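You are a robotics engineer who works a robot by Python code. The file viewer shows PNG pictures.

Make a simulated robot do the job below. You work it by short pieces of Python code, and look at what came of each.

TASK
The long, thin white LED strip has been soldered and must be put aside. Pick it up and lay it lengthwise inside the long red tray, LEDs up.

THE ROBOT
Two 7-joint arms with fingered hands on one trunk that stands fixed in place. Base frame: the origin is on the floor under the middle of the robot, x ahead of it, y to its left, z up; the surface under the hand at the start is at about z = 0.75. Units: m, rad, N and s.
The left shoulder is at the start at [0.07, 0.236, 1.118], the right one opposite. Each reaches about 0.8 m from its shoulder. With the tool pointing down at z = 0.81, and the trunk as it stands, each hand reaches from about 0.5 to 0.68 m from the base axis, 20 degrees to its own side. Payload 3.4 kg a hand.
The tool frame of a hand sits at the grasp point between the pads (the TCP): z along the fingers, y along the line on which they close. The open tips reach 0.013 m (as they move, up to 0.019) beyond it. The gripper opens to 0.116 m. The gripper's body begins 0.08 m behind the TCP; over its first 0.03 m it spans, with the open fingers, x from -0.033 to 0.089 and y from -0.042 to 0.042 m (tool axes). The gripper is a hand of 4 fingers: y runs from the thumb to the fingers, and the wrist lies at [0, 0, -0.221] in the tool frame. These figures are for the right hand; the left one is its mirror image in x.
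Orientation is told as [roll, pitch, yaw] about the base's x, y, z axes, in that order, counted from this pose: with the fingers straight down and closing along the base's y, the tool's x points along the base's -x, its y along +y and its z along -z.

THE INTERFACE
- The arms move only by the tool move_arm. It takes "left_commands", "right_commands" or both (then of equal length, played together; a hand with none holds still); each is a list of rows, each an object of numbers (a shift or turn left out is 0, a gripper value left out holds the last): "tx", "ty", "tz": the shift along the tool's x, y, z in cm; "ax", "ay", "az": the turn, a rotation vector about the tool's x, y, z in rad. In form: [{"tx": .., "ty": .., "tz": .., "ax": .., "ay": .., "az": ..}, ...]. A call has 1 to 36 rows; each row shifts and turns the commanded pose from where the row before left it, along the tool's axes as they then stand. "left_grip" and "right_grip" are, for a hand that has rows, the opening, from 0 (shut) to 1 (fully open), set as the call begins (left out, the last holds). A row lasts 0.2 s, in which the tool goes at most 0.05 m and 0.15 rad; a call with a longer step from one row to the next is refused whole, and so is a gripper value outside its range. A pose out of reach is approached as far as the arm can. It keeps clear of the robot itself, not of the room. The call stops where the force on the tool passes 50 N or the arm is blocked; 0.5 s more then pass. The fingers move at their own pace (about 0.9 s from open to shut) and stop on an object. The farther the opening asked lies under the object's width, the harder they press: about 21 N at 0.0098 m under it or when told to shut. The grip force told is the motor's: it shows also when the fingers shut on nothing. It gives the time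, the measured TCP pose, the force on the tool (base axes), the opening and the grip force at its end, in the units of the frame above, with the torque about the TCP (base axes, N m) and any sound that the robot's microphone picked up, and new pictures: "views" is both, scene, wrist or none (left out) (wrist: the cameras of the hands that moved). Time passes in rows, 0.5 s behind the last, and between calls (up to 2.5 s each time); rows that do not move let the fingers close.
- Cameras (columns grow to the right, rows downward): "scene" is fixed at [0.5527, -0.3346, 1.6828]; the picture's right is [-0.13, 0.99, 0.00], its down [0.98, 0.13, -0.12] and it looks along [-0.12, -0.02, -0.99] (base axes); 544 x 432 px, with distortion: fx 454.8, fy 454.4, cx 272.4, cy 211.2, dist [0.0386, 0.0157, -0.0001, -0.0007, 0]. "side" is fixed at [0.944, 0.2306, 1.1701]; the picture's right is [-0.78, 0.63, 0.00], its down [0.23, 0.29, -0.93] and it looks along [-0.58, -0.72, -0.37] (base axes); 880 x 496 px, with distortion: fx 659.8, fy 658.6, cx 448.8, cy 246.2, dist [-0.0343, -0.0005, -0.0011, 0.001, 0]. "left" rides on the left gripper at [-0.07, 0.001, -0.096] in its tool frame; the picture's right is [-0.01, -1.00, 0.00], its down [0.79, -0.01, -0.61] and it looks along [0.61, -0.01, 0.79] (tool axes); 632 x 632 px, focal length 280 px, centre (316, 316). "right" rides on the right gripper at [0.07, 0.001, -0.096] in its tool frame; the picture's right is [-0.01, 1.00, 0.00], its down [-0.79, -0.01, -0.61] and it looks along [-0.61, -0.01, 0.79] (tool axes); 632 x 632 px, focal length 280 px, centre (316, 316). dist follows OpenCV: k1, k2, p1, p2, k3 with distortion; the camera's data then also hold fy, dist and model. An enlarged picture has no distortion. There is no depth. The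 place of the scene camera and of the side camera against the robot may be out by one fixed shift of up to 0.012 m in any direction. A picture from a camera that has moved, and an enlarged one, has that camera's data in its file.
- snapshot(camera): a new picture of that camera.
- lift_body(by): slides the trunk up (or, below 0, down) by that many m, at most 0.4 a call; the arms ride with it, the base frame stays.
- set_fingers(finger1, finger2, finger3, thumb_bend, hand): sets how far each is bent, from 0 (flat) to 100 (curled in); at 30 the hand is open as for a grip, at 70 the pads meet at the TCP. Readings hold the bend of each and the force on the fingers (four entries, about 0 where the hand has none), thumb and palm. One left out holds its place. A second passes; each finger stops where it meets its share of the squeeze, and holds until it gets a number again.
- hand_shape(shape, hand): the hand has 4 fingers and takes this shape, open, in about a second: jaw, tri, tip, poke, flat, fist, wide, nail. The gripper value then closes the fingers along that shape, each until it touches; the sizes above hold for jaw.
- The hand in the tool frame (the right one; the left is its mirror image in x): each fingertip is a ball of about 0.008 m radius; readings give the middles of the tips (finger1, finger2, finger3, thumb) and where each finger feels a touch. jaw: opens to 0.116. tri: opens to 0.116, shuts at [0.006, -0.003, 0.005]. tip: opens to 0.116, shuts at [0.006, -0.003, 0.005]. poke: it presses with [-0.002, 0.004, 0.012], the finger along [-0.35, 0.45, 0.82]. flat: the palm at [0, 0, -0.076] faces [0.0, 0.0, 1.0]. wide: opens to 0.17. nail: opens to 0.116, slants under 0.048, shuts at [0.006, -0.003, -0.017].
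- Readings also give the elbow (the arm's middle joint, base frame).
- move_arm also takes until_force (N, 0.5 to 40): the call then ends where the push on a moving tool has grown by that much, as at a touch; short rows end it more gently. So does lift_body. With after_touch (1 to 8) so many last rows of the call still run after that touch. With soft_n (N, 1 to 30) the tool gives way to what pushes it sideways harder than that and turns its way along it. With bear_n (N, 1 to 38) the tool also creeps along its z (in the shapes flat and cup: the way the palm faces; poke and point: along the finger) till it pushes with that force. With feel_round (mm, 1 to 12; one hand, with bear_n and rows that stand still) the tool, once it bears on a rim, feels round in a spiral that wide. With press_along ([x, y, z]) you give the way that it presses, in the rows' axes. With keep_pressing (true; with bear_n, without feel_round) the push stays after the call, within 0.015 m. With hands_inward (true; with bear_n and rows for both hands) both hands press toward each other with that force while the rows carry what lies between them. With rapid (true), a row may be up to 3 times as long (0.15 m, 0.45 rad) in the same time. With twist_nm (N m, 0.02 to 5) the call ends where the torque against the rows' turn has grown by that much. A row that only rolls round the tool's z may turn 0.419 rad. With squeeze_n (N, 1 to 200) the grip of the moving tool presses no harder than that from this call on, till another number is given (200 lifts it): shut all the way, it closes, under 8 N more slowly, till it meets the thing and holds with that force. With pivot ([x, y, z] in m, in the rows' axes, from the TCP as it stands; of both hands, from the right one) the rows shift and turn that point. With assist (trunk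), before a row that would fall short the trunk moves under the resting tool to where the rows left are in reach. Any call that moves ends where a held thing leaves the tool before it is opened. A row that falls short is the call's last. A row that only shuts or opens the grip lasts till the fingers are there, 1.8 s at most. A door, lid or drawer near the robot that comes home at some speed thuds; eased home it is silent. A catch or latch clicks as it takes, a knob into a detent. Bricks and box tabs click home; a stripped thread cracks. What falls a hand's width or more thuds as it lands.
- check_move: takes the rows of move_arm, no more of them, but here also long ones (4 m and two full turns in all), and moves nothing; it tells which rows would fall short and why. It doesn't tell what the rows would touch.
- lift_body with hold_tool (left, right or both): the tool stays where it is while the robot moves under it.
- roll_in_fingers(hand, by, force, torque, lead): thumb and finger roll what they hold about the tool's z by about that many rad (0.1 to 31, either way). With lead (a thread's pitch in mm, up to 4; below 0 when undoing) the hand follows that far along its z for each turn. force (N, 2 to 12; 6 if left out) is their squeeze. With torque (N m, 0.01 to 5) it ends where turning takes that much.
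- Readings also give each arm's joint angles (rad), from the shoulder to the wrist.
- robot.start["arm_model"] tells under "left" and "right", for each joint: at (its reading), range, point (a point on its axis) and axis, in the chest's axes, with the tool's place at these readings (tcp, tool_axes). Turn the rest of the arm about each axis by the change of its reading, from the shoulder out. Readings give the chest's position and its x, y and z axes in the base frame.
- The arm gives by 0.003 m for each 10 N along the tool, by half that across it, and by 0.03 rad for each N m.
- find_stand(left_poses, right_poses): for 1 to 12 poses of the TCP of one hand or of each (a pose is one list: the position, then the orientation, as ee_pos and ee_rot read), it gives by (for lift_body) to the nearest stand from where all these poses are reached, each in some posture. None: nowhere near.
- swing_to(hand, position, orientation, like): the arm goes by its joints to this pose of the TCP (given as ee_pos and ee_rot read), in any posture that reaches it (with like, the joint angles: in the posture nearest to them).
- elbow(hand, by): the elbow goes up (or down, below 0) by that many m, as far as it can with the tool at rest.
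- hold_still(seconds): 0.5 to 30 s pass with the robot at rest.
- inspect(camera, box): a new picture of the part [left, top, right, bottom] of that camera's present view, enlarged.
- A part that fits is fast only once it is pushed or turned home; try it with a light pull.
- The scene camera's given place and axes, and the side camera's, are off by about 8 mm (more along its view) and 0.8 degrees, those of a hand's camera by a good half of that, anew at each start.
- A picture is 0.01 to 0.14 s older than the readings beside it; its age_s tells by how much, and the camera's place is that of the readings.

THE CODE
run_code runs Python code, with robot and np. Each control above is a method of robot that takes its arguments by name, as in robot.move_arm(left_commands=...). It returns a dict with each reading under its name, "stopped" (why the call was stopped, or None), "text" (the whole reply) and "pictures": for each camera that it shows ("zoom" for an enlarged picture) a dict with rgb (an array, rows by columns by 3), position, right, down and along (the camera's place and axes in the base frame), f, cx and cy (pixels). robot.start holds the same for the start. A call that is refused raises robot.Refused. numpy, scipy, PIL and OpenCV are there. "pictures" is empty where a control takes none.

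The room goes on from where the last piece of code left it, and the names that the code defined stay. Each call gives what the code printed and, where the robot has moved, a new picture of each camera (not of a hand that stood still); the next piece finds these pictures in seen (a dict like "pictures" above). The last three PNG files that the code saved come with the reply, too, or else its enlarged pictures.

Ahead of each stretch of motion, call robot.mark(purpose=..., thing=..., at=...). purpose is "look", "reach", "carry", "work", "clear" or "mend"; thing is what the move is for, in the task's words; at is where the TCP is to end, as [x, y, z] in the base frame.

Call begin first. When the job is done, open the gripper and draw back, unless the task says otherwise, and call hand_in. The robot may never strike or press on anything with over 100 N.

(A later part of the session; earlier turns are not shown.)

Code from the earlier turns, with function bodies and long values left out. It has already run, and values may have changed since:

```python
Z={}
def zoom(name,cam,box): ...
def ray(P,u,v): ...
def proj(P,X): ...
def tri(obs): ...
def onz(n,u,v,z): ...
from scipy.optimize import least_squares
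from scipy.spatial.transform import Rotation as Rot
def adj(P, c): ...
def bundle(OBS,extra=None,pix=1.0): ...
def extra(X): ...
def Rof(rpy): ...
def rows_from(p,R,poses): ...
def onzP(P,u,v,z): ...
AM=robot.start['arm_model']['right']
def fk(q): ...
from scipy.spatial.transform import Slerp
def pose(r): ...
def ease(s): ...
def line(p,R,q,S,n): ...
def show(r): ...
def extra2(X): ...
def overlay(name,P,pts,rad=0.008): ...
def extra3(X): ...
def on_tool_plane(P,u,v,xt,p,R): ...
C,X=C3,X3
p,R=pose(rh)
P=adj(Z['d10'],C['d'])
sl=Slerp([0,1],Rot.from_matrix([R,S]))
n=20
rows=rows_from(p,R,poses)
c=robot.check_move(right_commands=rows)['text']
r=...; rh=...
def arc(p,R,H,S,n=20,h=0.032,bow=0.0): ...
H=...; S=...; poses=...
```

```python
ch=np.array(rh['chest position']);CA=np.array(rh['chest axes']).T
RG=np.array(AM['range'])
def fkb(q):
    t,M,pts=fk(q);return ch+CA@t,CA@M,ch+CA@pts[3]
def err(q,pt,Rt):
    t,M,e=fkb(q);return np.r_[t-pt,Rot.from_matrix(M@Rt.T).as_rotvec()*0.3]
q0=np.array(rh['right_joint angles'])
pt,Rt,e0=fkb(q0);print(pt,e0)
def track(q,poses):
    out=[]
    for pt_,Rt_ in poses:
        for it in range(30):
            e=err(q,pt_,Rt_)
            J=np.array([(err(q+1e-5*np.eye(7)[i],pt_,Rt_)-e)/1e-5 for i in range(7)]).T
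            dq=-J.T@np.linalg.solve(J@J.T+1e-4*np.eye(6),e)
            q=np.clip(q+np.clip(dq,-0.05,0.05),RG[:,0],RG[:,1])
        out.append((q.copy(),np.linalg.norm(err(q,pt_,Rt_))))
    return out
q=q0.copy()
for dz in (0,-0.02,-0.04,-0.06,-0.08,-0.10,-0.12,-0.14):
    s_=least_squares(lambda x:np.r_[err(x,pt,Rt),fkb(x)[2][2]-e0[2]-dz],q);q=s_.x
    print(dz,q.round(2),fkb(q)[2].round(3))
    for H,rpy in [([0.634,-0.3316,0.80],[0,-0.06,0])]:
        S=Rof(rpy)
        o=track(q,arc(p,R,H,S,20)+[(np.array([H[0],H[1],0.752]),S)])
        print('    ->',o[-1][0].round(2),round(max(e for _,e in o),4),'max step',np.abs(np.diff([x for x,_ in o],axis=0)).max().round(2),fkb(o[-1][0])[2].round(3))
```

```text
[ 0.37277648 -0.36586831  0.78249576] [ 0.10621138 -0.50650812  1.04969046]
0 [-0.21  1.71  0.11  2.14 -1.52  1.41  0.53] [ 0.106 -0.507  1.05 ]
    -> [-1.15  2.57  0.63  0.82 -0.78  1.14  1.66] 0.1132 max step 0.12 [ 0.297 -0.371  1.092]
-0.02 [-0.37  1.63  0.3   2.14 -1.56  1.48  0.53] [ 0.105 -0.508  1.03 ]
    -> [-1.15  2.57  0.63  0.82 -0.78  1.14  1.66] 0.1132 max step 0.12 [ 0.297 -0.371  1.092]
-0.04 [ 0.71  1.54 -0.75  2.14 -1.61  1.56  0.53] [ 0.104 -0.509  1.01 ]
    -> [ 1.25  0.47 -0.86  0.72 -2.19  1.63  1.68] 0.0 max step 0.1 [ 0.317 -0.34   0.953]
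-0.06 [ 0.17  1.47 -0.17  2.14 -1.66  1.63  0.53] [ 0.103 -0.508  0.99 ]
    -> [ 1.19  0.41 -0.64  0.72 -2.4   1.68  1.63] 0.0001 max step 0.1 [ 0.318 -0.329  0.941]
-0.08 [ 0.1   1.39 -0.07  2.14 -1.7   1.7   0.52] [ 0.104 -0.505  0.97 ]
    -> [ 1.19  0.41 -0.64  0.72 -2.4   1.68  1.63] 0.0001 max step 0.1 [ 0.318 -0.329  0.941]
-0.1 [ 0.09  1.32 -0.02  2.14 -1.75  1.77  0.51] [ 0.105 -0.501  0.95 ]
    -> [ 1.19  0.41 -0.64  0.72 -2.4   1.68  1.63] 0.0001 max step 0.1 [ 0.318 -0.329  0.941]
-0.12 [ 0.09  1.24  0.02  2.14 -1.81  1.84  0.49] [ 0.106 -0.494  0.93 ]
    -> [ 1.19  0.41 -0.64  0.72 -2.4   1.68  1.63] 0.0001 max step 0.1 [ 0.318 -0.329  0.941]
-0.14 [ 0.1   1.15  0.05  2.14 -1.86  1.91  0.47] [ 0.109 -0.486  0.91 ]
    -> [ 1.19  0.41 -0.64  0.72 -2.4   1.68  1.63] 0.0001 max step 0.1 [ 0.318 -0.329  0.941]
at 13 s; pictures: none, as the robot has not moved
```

```python
robot.mark(purpose='carry',thing='white LED strip',at=[0.634,-0.3316,0.753])
r=robot.elbow(hand='right',by=-0.08);show(r);rh=r
p,R=pose(r)
H=[0.634,-0.3316,0.80];S=Rof([0,-0.05,0])
print('tool x',S[:,0],'tool z',S[:,2])
poses=arc(p,R,H,S,20,0.032)
c=robot.check_move(right_commands=rows_from(p,R,poses+[(np.array([H[0],H[1],z]),S) for z in (0.78,0.765,0.75)]))['text'];print(c)
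if c.startswith('every row') and r['right_gripper_width']>0.006 and not r['stopped']:
    r=robot.move_arm(right_commands=rows_from(p,R,poses))
    show(r);rh=r
```

```text
time_s: 14.0
right_ee_pos: [0.3744, -0.3669, 0.7802]
right_ee_rot: [0.001, 0.001, 1.624]
right_contact_force: [-0.1, 0.1, -0.2]
right_ft_torque: [0.0, -0.01, -0.02]
right_gripper_width: 0.0076
right_grip_force: 4.5
right_shape: nail
right_bend: [74.0, 74.0, 74.0, 48.0]
right_finger forces: [2.6, 1.3, 2.1, 0.0, 1.8, 0.0]
right_fingertips: [[0.0188, 0.0111, -0.0194], [-0.0189, 0.0114, -0.0187], [-0.0193, -0.0111, -0.0176], [0.0192, -0.01, -0.0185]]
right_touch: [[0.0163, 0.008, -0.0104], [-0.0215, 0.0088, -0.01], [-0.0161, -0.0083, -0.0101], [0.0204, -0.0081, -0.0104]]
right_joint angles: [-0.297, 1.637, 0.253, 2.14, -1.546, 1.501, 0.534]
right_elbow: [0.102, -0.5069, 1.0234]
right hand out of reach, approached as far as the arm can: row 1
trunk travel left (down, up): [-0.523, 0.417]
chest position: [0.0019, -0.0012, 1.0085]
chest axes: [[1.0, 0.0, -0.0023], [0.0, 1.0, 0.0018], [0.0023, -0.0018, 1.0]]
tool x [-0.99875026  0.         -0.04997917] tool z [ 0.04997917  0.         -0.99875026]
right hand would fall short: row 17, 18, 19, 21, 22, 23 (row 17: joint 1, 2 at its end (1 is at the shoulder); short by 0.01 m and 0.052 rad; another posture of the arm reaches the last pose; with assist the robot looks for a place from which the rows are in reach)
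right fingertips at the last pose, as now bent (base frame): [[0.614, -0.321, 0.77], [0.652, -0.321, 0.771], [0.653, -0.343, 0.771], [0.615, -0.342, 0.77]]
at 14 s; pictures: scene, side
```

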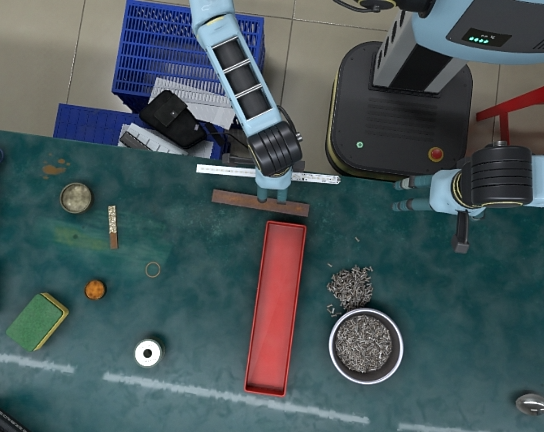

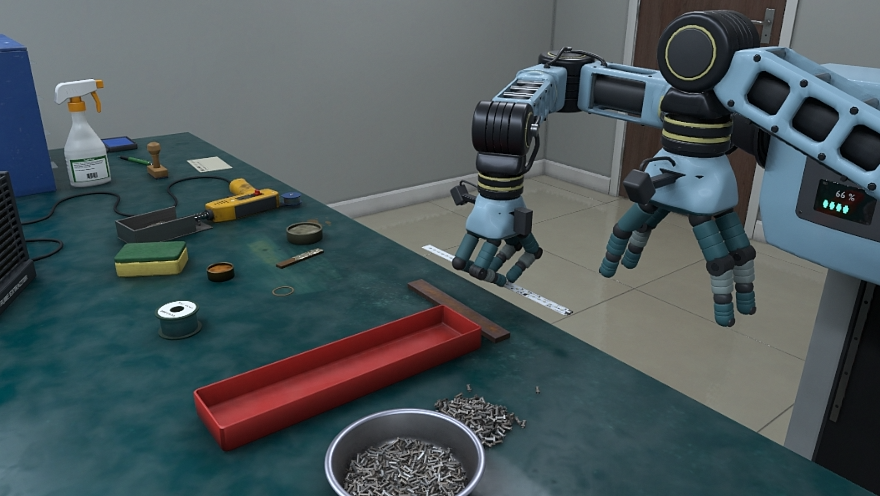

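```python
ch=np.array(rh['chest position']);CA=np.array(rh['chest axes']).T
q0=np.array(rh['right_joint angles'])
def ik(pt,Rt,like,w=1e-3):
    s_=least_squares(lambda x:np.r_[err(x,np.array(pt),Rt),w*(x-like)],np.clip(like,RG[:,0]+1e-3,RG[:,1]-1e-3),bounds=(RG[:,0],RG[:,1]));return s_.x
ENDS=np.array([[0.155,0,-0.01],[-0.133,0,-0.006]])
def swing(qa,qb,n=10):
    for s_ in np.linspace(0,1,n+1):
        t,M,e=fkb(qa+(qb-qa)*s_)
        E=t+ENDS@M.T
        print(round(s_,1),t.round(3),'tilt',round(np.degrees(np.arccos(-M[2,2])),1),E.round(3).tolist())
for H,rpy,like in [([0.632,-0.3316,0.82],[0,-0.05,0],[1.19,0.41,-0.64,0.72,-2.4,1.68,1.63]),
                   ([0.632,-0.3316,0.82],[0,-0.05,0],[1.5,0.5,-1.4,0.72,-1.6,1.68,1.63]),
                   ([0.632,-0.3316,0.82],[0,-0.05,0],[0.9,0.2,0.2,0.72,-2.8,1.68,1.63]),
                   ([0.42,-0.365,0.82],[0,0,1.45],[0.3,1.3,-0.2,2.0,-1.7,1.7,0.6])]:
    qb=ik(H,Rof(rpy),np.array(like));print(qb.round(2),np.linalg.norm(err(qb,np.array(H),Rof(rpy))).round(4));swing(q0,qb)
```

```text
[ 1.33  0.41 -0.63  0.71 -2.39  1.83  1.63] 0.0
code23:11: RuntimeWarning: invalid value encountered in arccos
  print(round(s_,1),t.round(3),'tilt',round(np.degrees(np.arccos(-M[2,2])),1),E.round(3).tolist())
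0.0 [ 0.372 -0.365  0.782] tilt nan [[0.38, -0.52, 0.793], [0.365, -0.232, 0.788]]
0.1 [ 0.404 -0.408  0.788] tilt 5.1 [[0.369, -0.559, 0.792], [0.433, -0.279, 0.798]]
0.2 [ 0.429 -0.443  0.785] tilt 8.7 [[0.357, -0.58, 0.779], [0.489, -0.326, 0.805]]
0.3 [ 0.451 -0.466  0.775] tilt 11.1 [[0.35, -0.582, 0.758], [0.535, -0.366, 0.803]]
0.4 [ 0.475 -0.473  0.761] tilt 12.6 [[0.354, -0.567, 0.737], [0.576, -0.394, 0.795]]
0.5 [ 0.502 -0.467  0.748] tilt 13.3 [[0.366, -0.539, 0.722], [0.615, -0.407, 0.784]]
0.6 [ 0.531 -0.449  0.741] tilt 13.3 [[0.387, -0.502, 0.718], [0.652, -0.406, 0.774]]
0.7 [ 0.561 -0.422  0.743] tilt 12.3 [[0.411, -0.46, 0.727], [0.688, -0.392, 0.771]]
0.8 [ 0.589 -0.391  0.757] tilt 10.0 [[0.436, -0.416, 0.749], [0.719, -0.371, 0.778]]
0.9 [ 0.613 -0.359  0.782] tilt 6.4 [[0.459, -0.373, 0.781], [0.745, -0.35, 0.798]]
1.0 [ 0.632 -0.332  0.82 ] tilt 2.8 [[0.477, -0.332, 0.822], [0.765, -0.332, 0.833]]
[ 1.58  0.54 -1.42  0.71 -1.69  1.62  1.73] 0.0
0.0 [ 0.372 -0.365  0.782] tilt nan [[0.38, -0.52, 0.793], [0.365, -0.232, 0.788]]
0.1 [ 0.391 -0.393  0.773] tilt 4.6 [[0.355, -0.544, 0.77], [0.421, -0.265, 0.789]]
0.2 [ 0.409 -0.409  0.756] tilt 9.5 [[0.337, -0.546, 0.741], [0.469, -0.294, 0.784]]
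0.3 [ 0.429 -0.411  0.737] tilt 14.1 [[0.33, -0.529, 0.714], [0.513, -0.314, 0.771]]
0.4 [ 0.453 -0.401  0.719] tilt 17.8 [[0.335, -0.5, 0.694], [0.553, -0.321, 0.754]]
0.5 [ 0.48  -0.383  0.706] tilt 20.1 [[0.349, -0.464, 0.685], [0.592, -0.318, 0.738]]
0.6 [ 0.509 -0.361  0.702] tilt 20.4 [[0.37, -0.429, 0.69], [0.629, -0.308, 0.727]]
0.7 [ 0.54  -0.341  0.71 ] tilt 18.6 [[0.395, -0.396, 0.707], [0.665, -0.299, 0.726]]
0.8 [ 0.572 -0.328  0.73 ] tilt 14.4 [[0.422, -0.368, 0.735], [0.701, -0.297, 0.739]]
0.9 [ 0.603 -0.325  0.766] tilt 7.9 [[0.449, -0.347, 0.774], [0.735, -0.308, 0.773]]
1.0 [ 0.632 -0.332  0.82 ] tilt 2.8 [[0.477, -0.332, 0.822], [0.765, -0.332, 0.833]]
[ 1.26  0.26 -0.18  0.71 -2.86  1.9   1.49] 0.0
0.0 [ 0.372 -0.365  0.782] tilt nan [[0.38, -0.52, 0.793], [0.365, -0.232, 0.788]]
0.1 [ 0.414 -0.417  0.798] tilt 7.9 [[0.379, -0.568, 0.806], [0.442, -0.287, 0.806]]
0.2 [ 0.443 -0.464  0.806] tilt 13.3 [[0.37, -0.601, 0.802], [0.503, -0.346, 0.822]]
0.3 [ 0.465 -0.499  0.802] tilt 16.3 [[0.362, -0.614, 0.786], [0.55, -0.4, 0.83]]
0.4 [ 0.486 -0.518  0.79 ] tilt 17.2 [[0.362, -0.607, 0.764], [0.589, -0.441, 0.827]]
0.5 [ 0.51  -0.519  0.775] tilt 16.7 [[0.372, -0.583, 0.743], [0.624, -0.465, 0.817]]
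0.6 [ 0.537 -0.502  0.763] tilt 15.2 [[0.39, -0.544, 0.732], [0.659, -0.467, 0.804]]
0.7 [ 0.566 -0.471  0.759] tilt 13.1 [[0.415, -0.495, 0.734], [0.693, -0.45, 0.794]]
0.8 [ 0.594 -0.428  0.766] tilt 10.4 [[0.44, -0.442, 0.751], [0.724, -0.418, 0.794]]
0.9 [ 0.617 -0.38   0.787] tilt 6.8 [[0.462, -0.386, 0.781], [0.748, -0.376, 0.807]]
1.0 [ 0.632 -0.332  0.82 ] tilt 2.8 [[0.477, -0.332, 0.822], [0.765, -0.332, 0.833]]
[ 0.63  1.15 -0.35  1.93 -1.8   1.98  0.64] 0.0
0.0 [ 0.372 -0.365  0.782] tilt nan [[0.38, -0.52, 0.793], [0.365, -0.232, 0.788]]
0.1 [ 0.374 -0.375  0.786] tilt 0.4 [[0.375, -0.53, 0.797], [0.373, -0.242, 0.791]]
0.2 [ 0.376 -0.382  0.789] tilt 0.6 [[0.371, -0.537, 0.799], [0.38, -0.249, 0.795]]
0.3 [ 0.379 -0.387  0.791] tilt 0.6 [[0.369, -0.542, 0.801], [0.388, -0.254, 0.798]]
0.4 [ 0.383 -0.39   0.793] tilt 0.7 [[0.368, -0.544, 0.802], [0.395, -0.257, 0.8]]
0.5 [ 0.387 -0.39   0.796] tilt 0.9 [[0.37, -0.544, 0.804], [0.402, -0.258, 0.803]]
0.6 [ 0.392 -0.388  0.798] tilt 1.0 [[0.373, -0.542, 0.806], [0.408, -0.256, 0.807]]
0.7 [ 0.398 -0.384  0.802] tilt 1.0 [[0.378, -0.538, 0.809], [0.415, -0.253, 0.81]]
0.8 [ 0.405 -0.379  0.806] tilt 0.9 [[0.384, -0.533, 0.814], [0.422, -0.247, 0.815]]
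0.9 [ 0.412 -0.373  0.812] tilt 0.6 [[0.392, -0.526, 0.821], [0.429, -0.241, 0.82]]
1.0 [ 0.42  -0.365  0.82 ] tilt nan [[0.401, -0.519, 0.83], [0.436, -0.233, 0.826]]
at 14 s; pictures: none, as the robot has not moved
```

```python
p,R=pose(rh)
H=[0.632,-0.3316,0.80];S=Rof([0,-0.05,0])
for d in [(0,0,0.03),(0,0,0.05),(0,0,0.08),(0,-0.03,0.03),(-0.005,-0.02,0.05),(0,-0.06,0.03)]:
    q=p+d
    poses=line(p,R,q,R,5)+arc(q,R,H,S,20,0.012)+[(np.array([H[0],H[1],z]),S) for z in (0.78,0.765,0.752)]
    print(d,robot.check_move(right_commands=rows_from(p,R,poses))['text'].split('\n')[0][:150])
```

```text
(0, 0, 0.03) right hand would fall short: row 22, 23, 24, 26, 27 (row 22: joint 1, 2 at its end (1 is at the shoulder); short by 0.007 m and 0.035 rad; another pos
(0, 0, 0.05) right hand would fall short: row 22, 23, 24, 26, 27 (row 22: joint 1, 2 at its end (1 is at the shoulder); short by 0.007 m and 0.035 rad; another pos
(0, 0, 0.08) right hand would fall short: row 22, 23, 24, 26, 27 (row 22: joint 1, 2 at its end (1 is at the shoulder); short by 0.006 m and 0.035 rad; another pos
(0, -0.03, 0.03) right hand would fall short: row 22, 23, 24, 26, 27 (row 22: joint 1, 2 at its end (1 is at the shoulder); short by 0.007 m and 0.035 rad; another pos
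(-0.005, -0.02, 0.05) right hand would fall short: row 22, 23, 24, 26, 27 (row 22: joint 1, 2 at its end (1 is at the shoulder); short by 0.006 m and 0.035 rad; another pos
(0, -0.06, 0.03) right hand would fall short: row 22, 23, 24, 26, 27 (row 22: joint 1, 2 at its end (1 is at the shoulder); short by 0.007 m and 0.035 rad; another pos
at 14 s; pictures: scene, side
```

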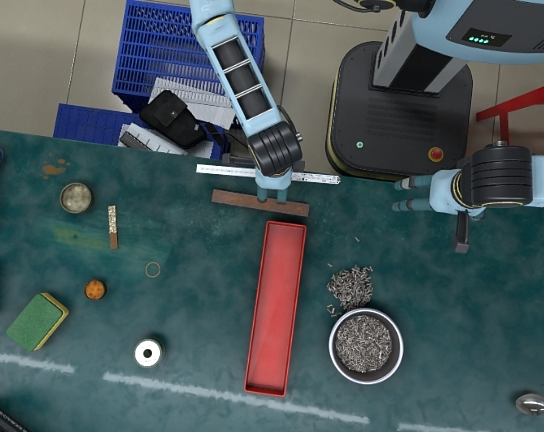

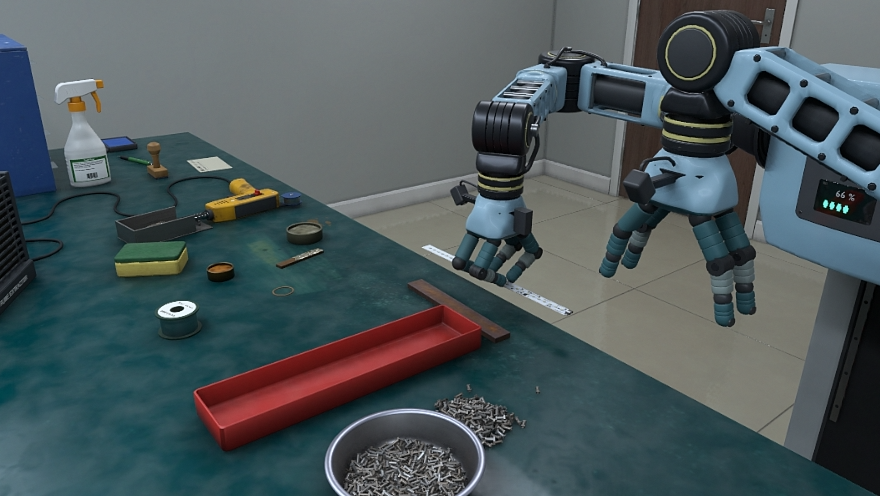

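```python
W=np.array([0.415,-0.365,0.825]);WR=[0,0,1.45]
like=np.array([0.5,1.3,-0.4,2.0,-1.7,1.8,0.6])
sols={}
for q2 in (1.35,1.3,1.25,1.2,1.15):
    s_=least_squares(lambda x:np.r_[err(x,W,Rof(WR)),x[1]-q2],like);qb=s_.x;sols[q2]=qb
    print(q2,qb.round(3),round(s_.cost,8),fkb(qb)[2].round(3))
    T=[fkb(q0+(qb-q0)*s_) for s_ in np.linspace(0,1,21)]
    print('   min end z',min((t+ENDS@M.T)[:,2].min() for t,M,e in T).round(3),'max tilt',max(np.degrees(np.arccos(min(1,-M[2,2]))) for t,M,e in T).round(1),'min x',min(t[0] for t,M,e in T).round(3))
    o=track(qb,arc(W,Rof(WR),H,S,18,0.005)+[(np.array([H[0],H[1],0.752]),S)]);print('   ',o[-1][0].round(2),round(max(e for _,e in o),4))
swing(q0,sols[1.25])
```

```text
1.35 [ 1.013  1.35  -0.837  1.954 -1.61   1.787  0.677] 0.0 [ 0.148 -0.497  0.982]
   min end z 0.788 max tilt 2.1 min x 0.372
    [ 1.3   0.49 -0.97  0.71 -2.09  1.63  1.69] 0.0
1.3 [ 0.83   1.3   -0.621  1.954 -1.658  1.848  0.673] 0.0 [ 0.151 -0.494  0.966]
   min end z 0.788 max tilt 1.6 min x 0.372
    [ 1.25  0.45 -0.81  0.71 -2.23  1.67  1.66] 0.0
1.25 [ 0.725  1.25  -0.485  1.954 -1.702  1.901  0.667] 0.0 [ 0.154 -0.49   0.951]
   min end z 0.788 max tilt 1.3 min x 0.372
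    [ 1.22  0.43 -0.72  0.71 -2.32  1.69  1.64] 0.0
1.2 [ 0.656  1.2   -0.388  1.954 -1.744  1.951  0.659] 0.0 [ 0.157 -0.486  0.938]
   min end z 0.788 max tilt 1.1 min x 0.372
    [ 1.21  0.42 -0.67  0.71 -2.36  1.7   1.63] 0.0001
1.15 [ 0.608  1.15  -0.314  1.954 -1.786  1.999  0.648] 0.0 [ 0.16  -0.481  0.926]
   min end z 0.788 max tilt 0.9 min x 0.372
    [ 1.21  0.42 -0.67  0.71 -2.36  1.7   1.63] 0.0001
0.0 [ 0.372 -0.365  0.782] tilt nan [[0.38, -0.52, 0.793], [0.365, -0.232, 0.788]]
0.1 [ 0.373 -0.373  0.786] tilt 0.1 [[0.375, -0.528, 0.797], [0.372, -0.24, 0.792]]
0.2 [ 0.375 -0.38   0.79 ] tilt 0.3 [[0.371, -0.535, 0.799], [0.379, -0.247, 0.796]]
0.3 [ 0.378 -0.383  0.792] tilt 0.5 [[0.368, -0.538, 0.801], [0.386, -0.251, 0.799]]
0.4 [ 0.381 -0.385  0.795] tilt 0.8 [[0.368, -0.54, 0.803], [0.393, -0.253, 0.803]]
0.5 [ 0.385 -0.385  0.798] tilt 1.0 [[0.369, -0.539, 0.805], [0.399, -0.253, 0.807]]
0.6 [ 0.39  -0.383  0.802] tilt 1.2 [[0.371, -0.537, 0.808], [0.406, -0.251, 0.811]]
0.7 [ 0.395 -0.38   0.806] tilt 1.3 [[0.376, -0.534, 0.812], [0.412, -0.248, 0.815]]
0.8 [ 0.401 -0.376  0.811] tilt 1.1 [[0.381, -0.53, 0.818], [0.418, -0.244, 0.82]]
0.9 [ 0.408 -0.371  0.817] tilt 0.7 [[0.388, -0.525, 0.825], [0.425, -0.239, 0.825]]
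1.0 [ 0.415 -0.365  0.825] tilt nan [[0.396, -0.519, 0.835], [0.431, -0.233, 0.831]]
at 14 s; pictures: none, as the robot has not moved
```

```python
robot.mark(purpose='carry',thing='white LED strip',at=[0.632,-0.3316,0.753])
r=robot.swing_to(hand='right',position=W.tolist(),orientation=WR,like=sols[1.25].tolist());show(r);rh=r
p,R=pose(r)
H=[0.632,-0.3316,0.795]
poses=arc(p,R,H,S,19,0.004)
c=robot.check_move(right_commands=rows_from(p,R,poses+[(np.array([H[0],H[1],z]),S) for z in (0.78,0.765,0.75)]))['text'];print(c)
if c.startswith('every row') and r['right_gripper_width']>0.006 and not r['stopped']:
    r=robot.move_arm(right_commands=rows_from(p,R,poses))
    show(r);rh=r
```

```text
time_s: 16.5
right_ee_pos: [0.4147, -0.3645, 0.8261]
right_ee_rot: [0.001, -0.001, 1.444]
right_contact_force: [-0.5, -1.3, 0.0]
right_ft_torque: [0.02, 0.03, 0.0]
right_gripper_width: 0.0051
right_grip_force: 5.2
right_shape: nail
right_bend: [76.0, 74.0, 74.0, 51.0]
right_finger forces: [0.0, 2.3, 2.3, 0.0, 0.0, 0.1]
right_fingertips: [[0.0195, 0.0076, -0.0199], [-0.0189, 0.0114, -0.0187], [-0.0192, -0.0107, -0.0188], [0.0197, -0.0081, -0.0187]]
right_touch: [-, [-0.0168, 0.0074, -0.01], [-0.0199, -0.0079, -0.0102], -]
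right_joint angles: [0.716, 1.257, -0.476, 1.97, -1.695, 1.901, 0.684]
right_elbow: [0.1551, -0.4922, 0.9545]
trunk travel left (down, up): [-0.517, 0.423]
chest position: [0.0033, -0.0017, 1.0093]
chest axes: [[1.0, 0.0, -0.0026], [0.0, 1.0, 0.0018], [0.0026, -0.0018, 1.0]]
stopped (right hand): the held thing left the tool; the commanded pose is now the measured one
every row is in reach
right fingertips at the last pose, as now bent (base frame): [[0.613, -0.324, 0.767], [0.651, -0.321, 0.767], [0.651, -0.343, 0.768], [0.613, -0.34, 0.766]]
at 17 s; pictures: scene, right, side
```

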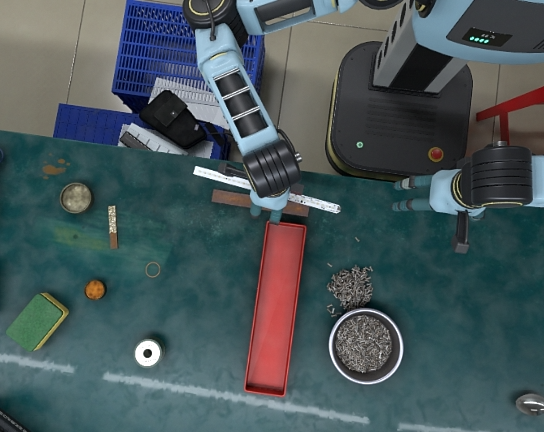

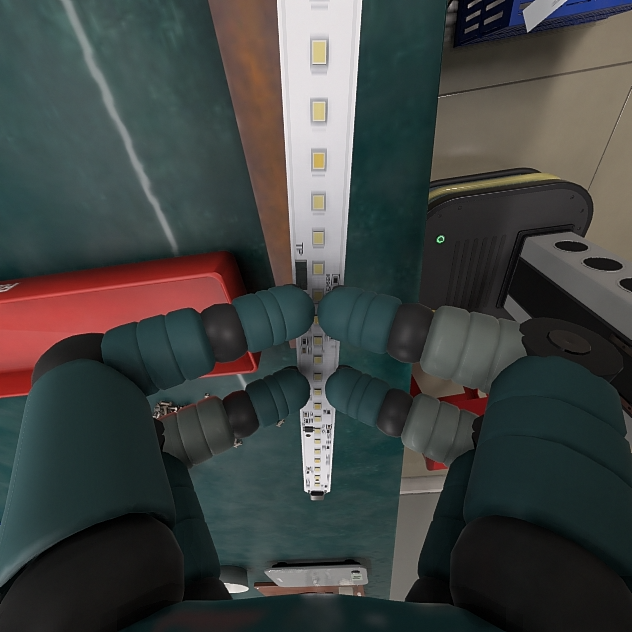

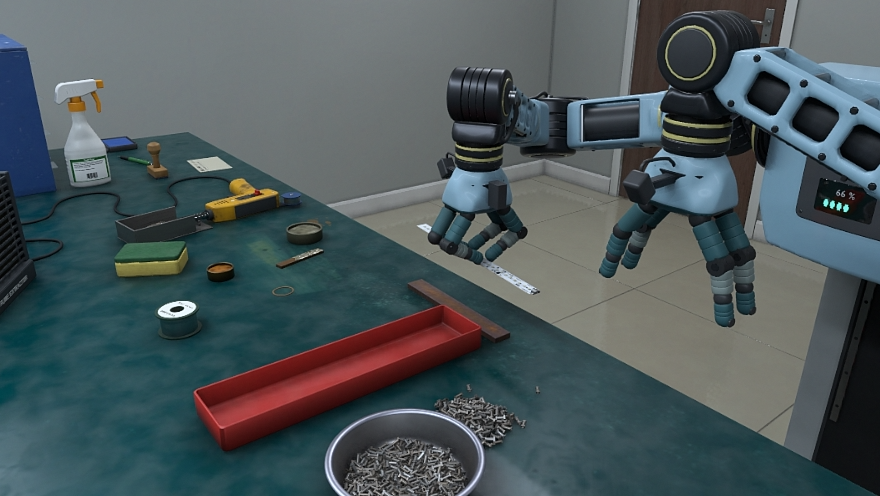

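```python
zoom('r8','right',[230,250,410,430]);zoom('d11','side',[400,195,560,305]);zoom('d12','side',[440,225,520,280]);
print(robot.snapshot(camera='right')['text'])
```

```text
taken
at 17 s; pictures: 081_zoom.png, 082_zoom.png, 083_zoom.png
```

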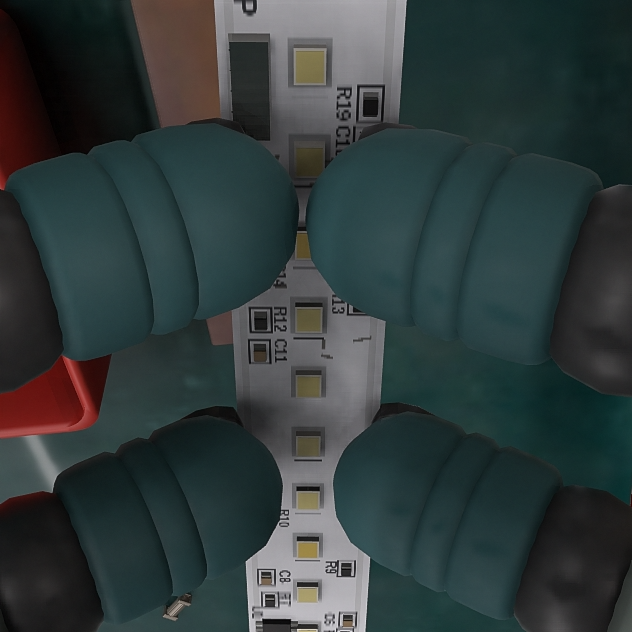

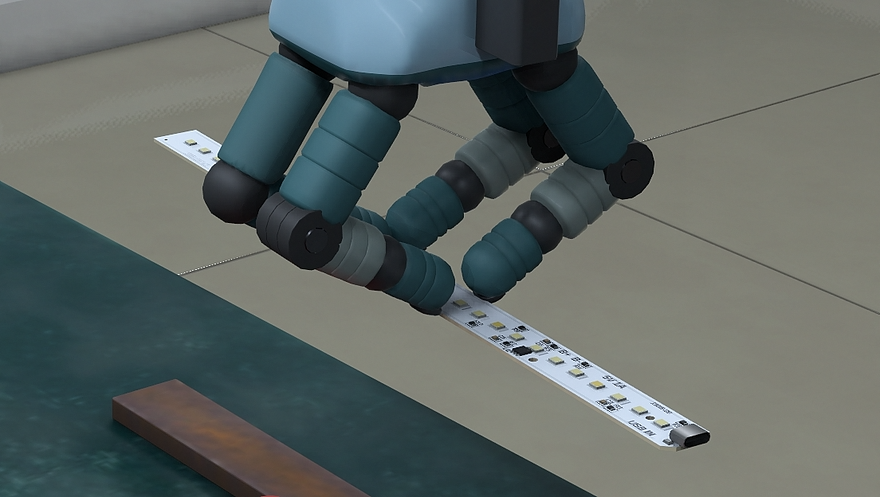

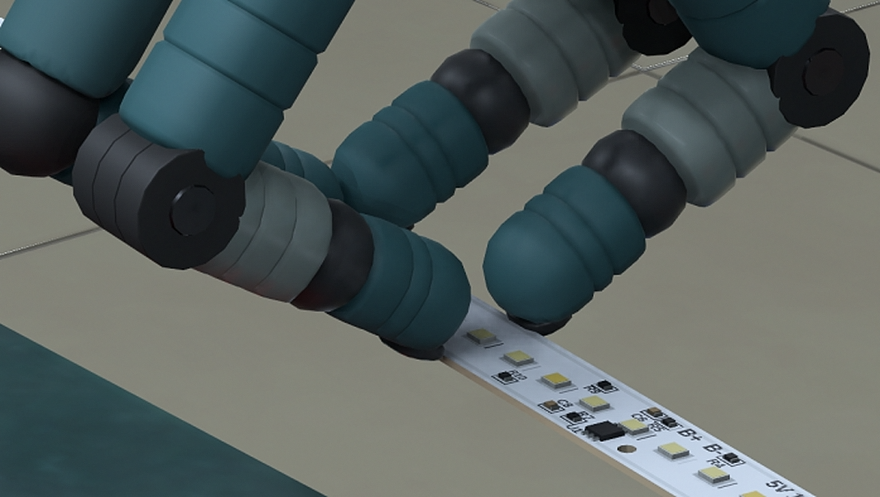

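```python
p,R=pose(rh)
Z['rN']=seen['right']
zoom('s3','scene',[185,140,355,230]);zoom('r9','right',[270,420,370,520]);zoom('r10','right',[0,220,260,480])
def triA(obs):
    A=np.zeros((3,3));b=np.zeros(3)
    for n,(u,v) in obs.items():
        o,d=ray(adj(Z[n],C[n[0]]),u,v);M=np.eye(3)-np.outer(d,d);A+=M;b+=M@o
    return np.linalg.solve(A,b)
P=adj(Z['d11'],C['d'])
def on_y(P,u,v,yt):
    o,d=ray(P,u,v);o=R.T@(o-p);d=R.T@d
    return o+d*(yt-o[1])/d[1]
print('plain corners',on_y(P,154,139,-0.007),on_y(P,195,129.5,0.009))
print('hole A',on_y(P,650,418,0.0),'hole B',on_y(P,533,360,-0.0045),'usb',on_y(P,697,439,0))
```

```text
plain corners [ 0.15179149 -0.007      -0.0077329 ] [ 0.15259435  0.009      -0.00790186]
hole A [-0.1078046  0.        -0.0108942] hole B [-0.06114097 -0.0045     -0.01034941] usb [-1.27431459e-01 -5.55111512e-17 -1.30119997e-02]
at 17 s; pictures: 085_zoom.png, 086_zoom.png, 087_zoom.png
```

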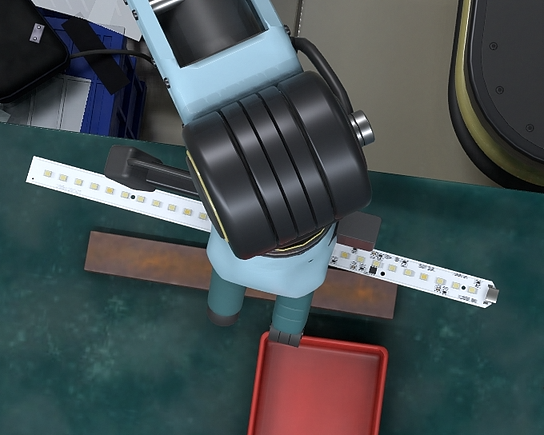

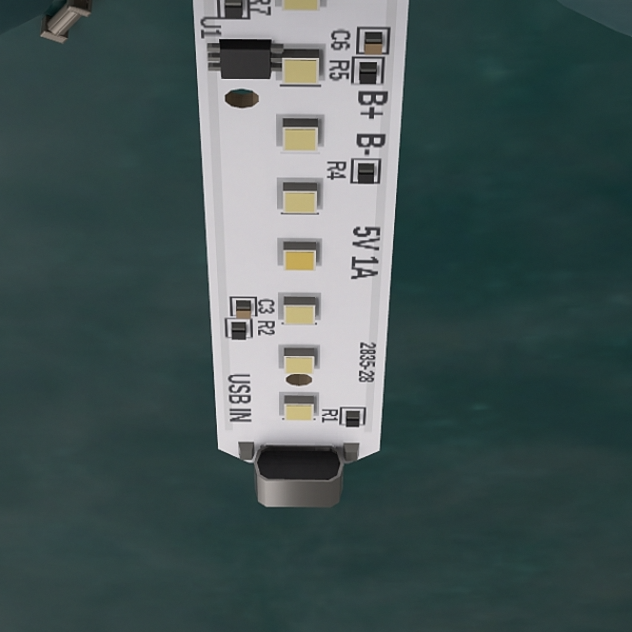

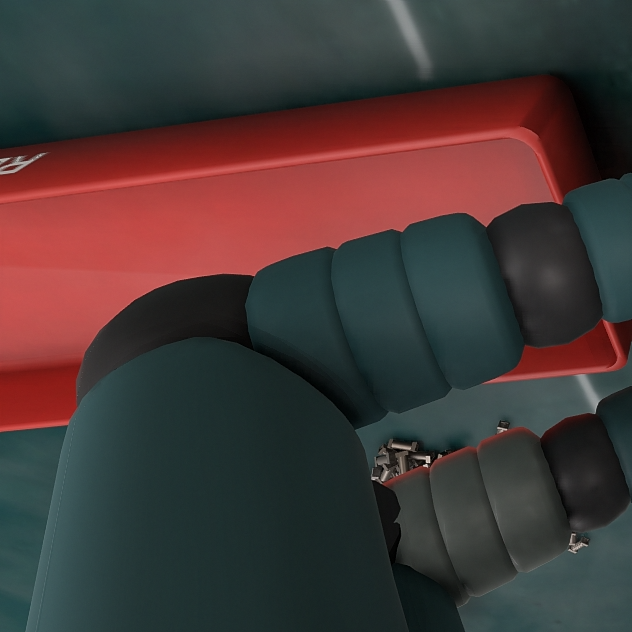

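```python
for nm,o in {'A':{'r9':(299,380),'d11':(650,418),'s3':(463.5,287.5)},'B':{'r9':(241,98),'d11':(533,360),'s3':(382.5,273.5)},'D':{'d11':(166,139),'s3':(33.5,178.5)}}.items():
    w=triA(o);print(nm,w.round(4),(R.T@(w-p)).round(4))
P=adj(Z['r10'],C['r'])
for uv in [(0,203),(500,138),(545,170),(610,330),(590,368),(500,378),(0,426)]: print(uv,onzP(P,*uv,0.7815).round(4))
P=adj(Z['s1'],C['s'])
for uv in [(275,33),(226,409),(208,215),(295,225)]: print(uv,onzP(P,*uv,0.7815).round(4))
S=Rof([0,-0.04,0]);T=np.array([0.635,-0.3316,0.764])
sl=Slerp([0,1],Rot.from_matrix([R,S]));poses=[]
n=13
zs=[0.824,0.820,0.816,0.812,0.809,0.807,0.806,0.805,0.804,0.803,0.802,0.800,0.797]
for i in range(1,n+1):
    s=i/n;a=0.35*s+0.65*ease(s)
    q=p+(T-p)*a;q[2]=zs[i-1]
    poses.append((q,sl(a).as_matrix()))
poses+=[(np.array([T[0],T[1],z]),S) for z in (0.788,0.777,0.768,0.764)]
ENDS=np.array([[0.153,0,-0.006],[-0.133,0,-0.006]])
for q,M in poses: print(q.round(3),(q+ENDS@M.T).round(3).tolist())
rows=rows_from(p,R,poses)
print(max(np.linalg.norm([w['ax'],w['ay'],w['az']]) for w in rows))
print(robot.check_move(right_commands=rows+[{'tz':1.0}])['text'])
```

```text
A [ 0.4306 -0.2557  0.838 ] [-0.1099 -0.002  -0.0118]
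B [ 0.4283 -0.3034  0.8368] [-0.0623 -0.0058 -0.0106]
D [ 0.3987 -0.5149  0.8331] [ 0.1512 -0.0031 -0.0072]
(0, 203) [ 0.5936 -0.3702  0.7815]
(500, 138) [ 0.4728 -0.3697  0.7815]
(545, 170) [ 0.466  -0.3605  0.7815]
(610, 330) [ 0.4659 -0.3094  0.7815]
(590, 368) [ 0.4758 -0.2956  0.7815]
(500, 378) [ 0.5025 -0.2953  0.7815]
(0, 426) [ 0.6613 -0.2967  0.7815]
(275, 33) [ 0.4699 -0.3314  0.7815]
(226, 409) [ 0.792  -0.332   0.7815]
(208, 215) [ 0.6341 -0.3688  0.7815]
(295, 225) [ 0.6327 -0.2932  0.7815]
[ 0.423 -0.363  0.824] [[0.395, -0.514, 0.83], [0.447, -0.232, 0.83]]
[ 0.436 -0.361  0.82 ] [[0.396, -0.509, 0.825], [0.47, -0.233, 0.827]]
[ 0.452 -0.359  0.816] [[0.396, -0.502, 0.821], [0.5, -0.235, 0.823]]
[ 0.471 -0.356  0.812] [[0.398, -0.491, 0.816], [0.534, -0.239, 0.819]]
[ 0.492 -0.353  0.809] [[0.401, -0.477, 0.813], [0.57, -0.246, 0.817]]
[ 0.514 -0.35   0.807] [[0.406, -0.459, 0.81], [0.607, -0.255, 0.815]]
[ 0.536 -0.346  0.806] [[0.414, -0.439, 0.809], [0.642, -0.266, 0.815]]
[ 0.558 -0.343  0.805] [[0.424, -0.417, 0.807], [0.674, -0.279, 0.815]]
[ 0.579 -0.34   0.804] [[0.436, -0.395, 0.805], [0.703, -0.292, 0.814]]
[ 0.598 -0.337  0.803] [[0.449, -0.374, 0.804], [0.727, -0.305, 0.814]]
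[ 0.614 -0.335  0.802] [[0.462, -0.356, 0.802], [0.745, -0.317, 0.813]]
[ 0.627 -0.333  0.8  ] [[0.474, -0.341, 0.8], [0.759, -0.326, 0.811]]
[ 0.635 -0.332  0.797] [[0.482, -0.332, 0.797], [0.768, -0.332, 0.808]]
[ 0.635 -0.332  0.788] [[0.482, -0.332, 0.788], [0.768, -0.332, 0.799]]
[ 0.635 -0.332  0.777] [[0.482, -0.332, 0.777], [0.768, -0.332, 0.788]]
[ 0.635 -0.332  0.768] [[0.482, -0.332, 0.768], [0.768, -0.332, 0.779]]
[ 0.635 -0.332  0.764] [[0.482, -0.332, 0.764], [0.768, -0.332, 0.775]]
0.14700936811192913
every row is in reach
right fingertips at the last pose, as now bent (base frame): [[0.616, -0.324, 0.772], [0.654, -0.321, 0.771], [0.654, -0.343, 0.772], [0.616, -0.34, 0.771]]
at 17 s; pictures: scene, side
```

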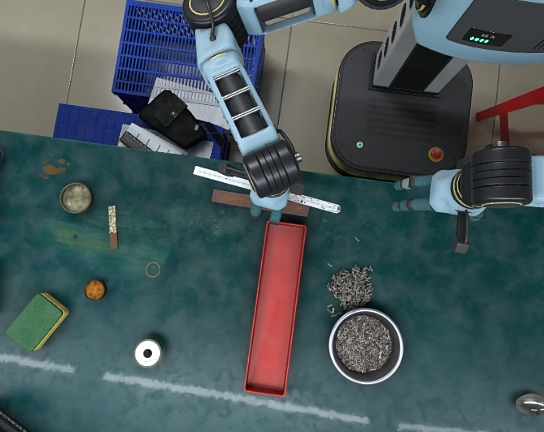

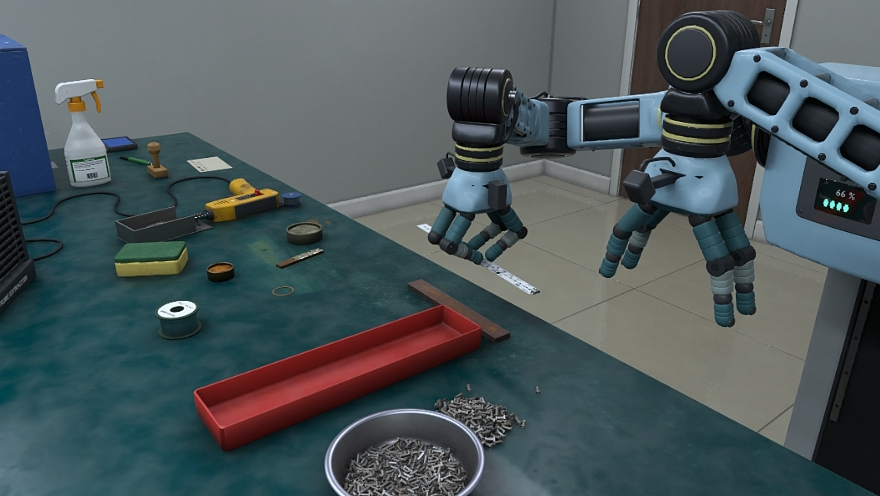

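```python
robot.mark(purpose='carry',thing='white LED strip',at=[0.635,-0.3322,0.758])
poses=[(q+np.array([0,-0.0006*min(1,(i+1)/13),0]),M) for i,(q,M) in enumerate(poses)]
r=robot.move_arm(right_commands=rows_from(p,R,poses))
show(r);rh=r
zoom('d13','side',[190,260,500,450]);zoom('d14','side',[300,300,420,390]);
```

```text
time_s: 20.6
right_ee_pos: [0.6363, -0.3328, 0.7613]
right_ee_rot: [0.0, -0.037, 0.001]
right_contact_force: [-0.1, -0.3, 0.0]
right_ft_torque: [-0.02, 0.03, -0.01]
right_gripper_width: 0.0049
right_grip_force: 5.1
right_shape: nail
right_bend: [76.0, 74.0, 74.0, 51.0]
right_finger forces: [0.1, 2.1, 2.1, 0.1, 0.1, 0.0]
right_fingertips: [[0.0195, 0.0076, -0.0199], [-0.0188, 0.0102, -0.0184], [-0.0192, -0.0107, -0.0188], [0.0197, -0.0081, -0.0187]]
right_touch: [-, [-0.0192, 0.008, -0.0098], [-0.0185, -0.0086, -0.0097], -]
right_joint angles: [1.286, 0.456, -0.888, 0.677, -2.168, 1.653, 1.66]
right_elbow: [0.3186, -0.3352, 0.9633]
right joints allow a turn about the tool's z of: [1.396, -4.712]
trunk travel left (down, up): [-0.525, 0.415]
chest position: [0.0043, 0.0005, 1.0193]
chest axes: [[1.0, 0.0, -0.0034], [0.0, 1.0, 0.0013], [0.0034, -0.0013, 1.0]]
at 21 s; pictures: scene, right, side, 091_zoom.png, 092_zoom.png
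```

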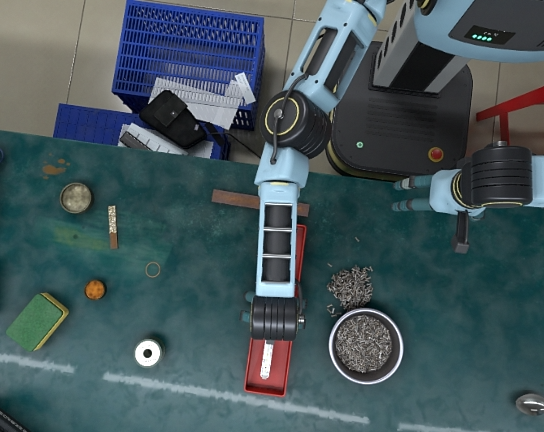

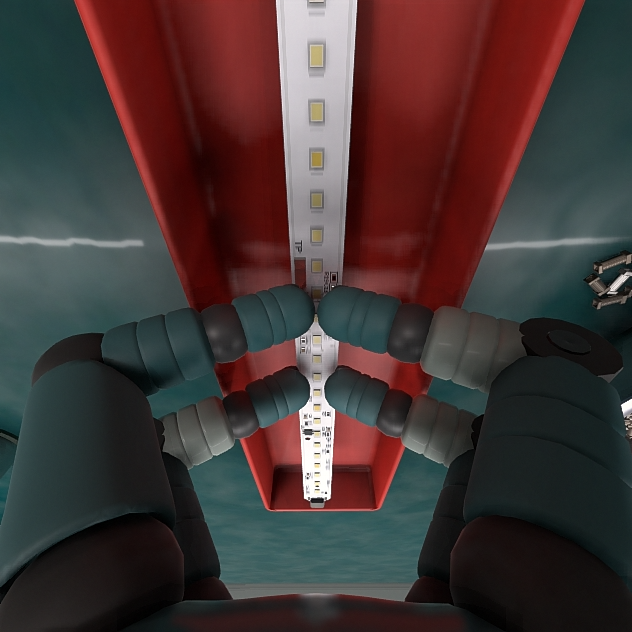

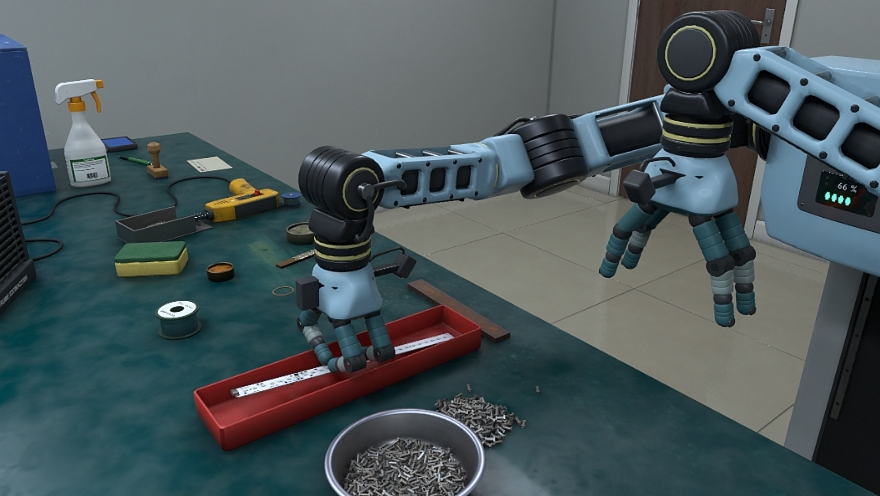

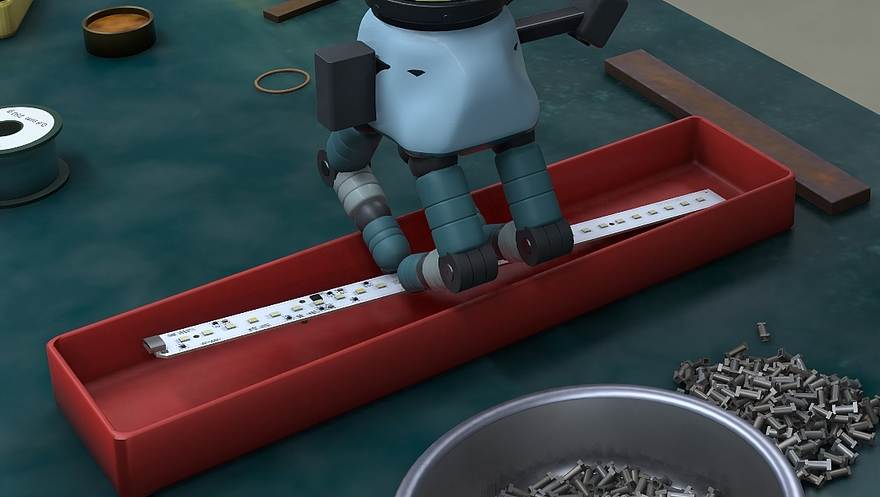

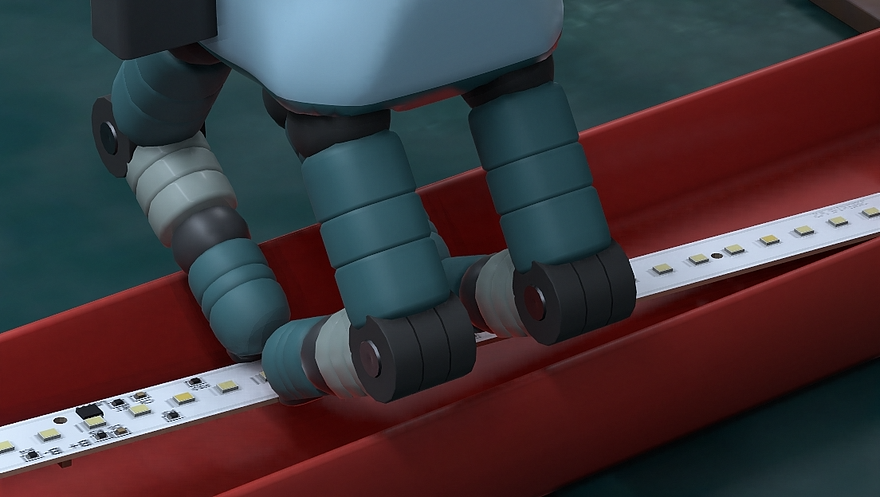

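```python
p,R=pose(rh)
P=adj(Z['d13'],C['d'])
for uv,yt in [((709,189),-0.008),((725,200),0.008),((196,336),0)]:
    t=on_y(P,*uv,yt);print(t.round(4),(p+R@t).round(4))
r=robot.move_arm(right_commands=rows_from(p,R,[(p+[0,0.0003,-0.0022],R),(p+[0,0.0005,-0.0036],R)]),until_force=2)
show(r);rh=r
p,R=pose(r)
robot.mark(purpose='clear',thing='white LED strip',at=[0.625,-0.3325,0.81])
poses=[(p,R),(p,R),(p+[0,0,0.005],R),(p+[-0.001,0,0.018],R),(p+[-0.004,0,0.035],R),(p+[-0.01,0,0.052],R)]
r=robot.move_arm(right_commands=rows_from(p,R,poses),right_grip=0.135)
show(r);rh=r
zoom('d15','side',[190,260,500,450]);
```

```text
[ 0.1557 -0.008  -0.0007] [ 0.4807 -0.341   0.7562]
[ 0.1528  0.008  -0.0026] [ 0.4835 -0.325   0.7582]
[-0.11    0.     -0.0199] [ 0.7455 -0.3327  0.7852]
time_s: 21.4
right_ee_pos: [0.6361, -0.3317, 0.7566]
right_ee_rot: [0.0, -0.037, 0.001]
right_contact_force: [-0.7, 0.3, -0.5]
right_ft_torque: [0.01, 0.02, -0.01]
right_gripper_width: 0.0049
right_grip_force: 4.7
right_shape: nail
right_bend: [76.0, 74.0, 74.0, 51.0]
right_finger forces: [0.1, 2.2, 2.0, 0.0, 0.1, 0.0]
right_fingertips: [[0.0195, 0.0076, -0.0199], [-0.0188, 0.0102, -0.0184], [-0.0192, -0.0107, -0.0188], [0.0197, -0.0081, -0.0187]]
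right_touch: [-, [-0.0185, 0.0081, -0.0092], [-0.0194, -0.0076, -0.0096], -]
right_joint angles: [1.285, 0.45, -0.89, 0.665, -2.169, 1.644, 1.658]
right_elbow: [0.3194, -0.3368, 0.9632]
right joints allow a turn about the tool's z of: [1.396, -4.712]
trunk travel left (down, up): [-0.525, 0.415]
chest position: [0.0044, 0.0005, 1.0193]
chest axes: [[1.0, 0.0, -0.0035], [0.0, 1.0, 0.0013], [0.0035, -0.0013, 1.0]]
time_s: 23.8
right_ee_pos: [0.6257, -0.3314, 0.811]
right_ee_rot: [0.002, -0.039, 0.004]
right_contact_force: [0.2, -0.3, 1.1]
right_ft_torque: [0.01, 0.01, -0.03]
right_gripper_width: 0.0156
right_grip_force: 0.0
right_shape: nail
right_bend: [70.0, 70.0, 71.0, 48.0]
right_finger forces: [0.1, 0.0, 0.1, 0.0, 0.0, 0.0]
right_fingertips: [[0.0189, 0.0164, -0.017], [-0.0193, 0.0162, -0.0172], [-0.0195, -0.0158, -0.0168], [0.0183, -0.0163, -0.017]]
right_joint angles: [1.321, 0.518, -0.873, 0.824, -2.14, 1.773, 1.723]
right_elbow: [0.3158, -0.3527, 0.9754]
right joints allow a turn about the tool's z of: [1.396, -4.712]
trunk travel left (down, up): [-0.525, 0.415]
chest position: [0.0043, 0.0005, 1.0193]
chest axes: [[1.0, 0.0, -0.0034], [0.0, 1.0, 0.0013], [0.0034, -0.0013, 1.0]]
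at 24 s; pictures: scene, right, side, 096_zoom.png
```

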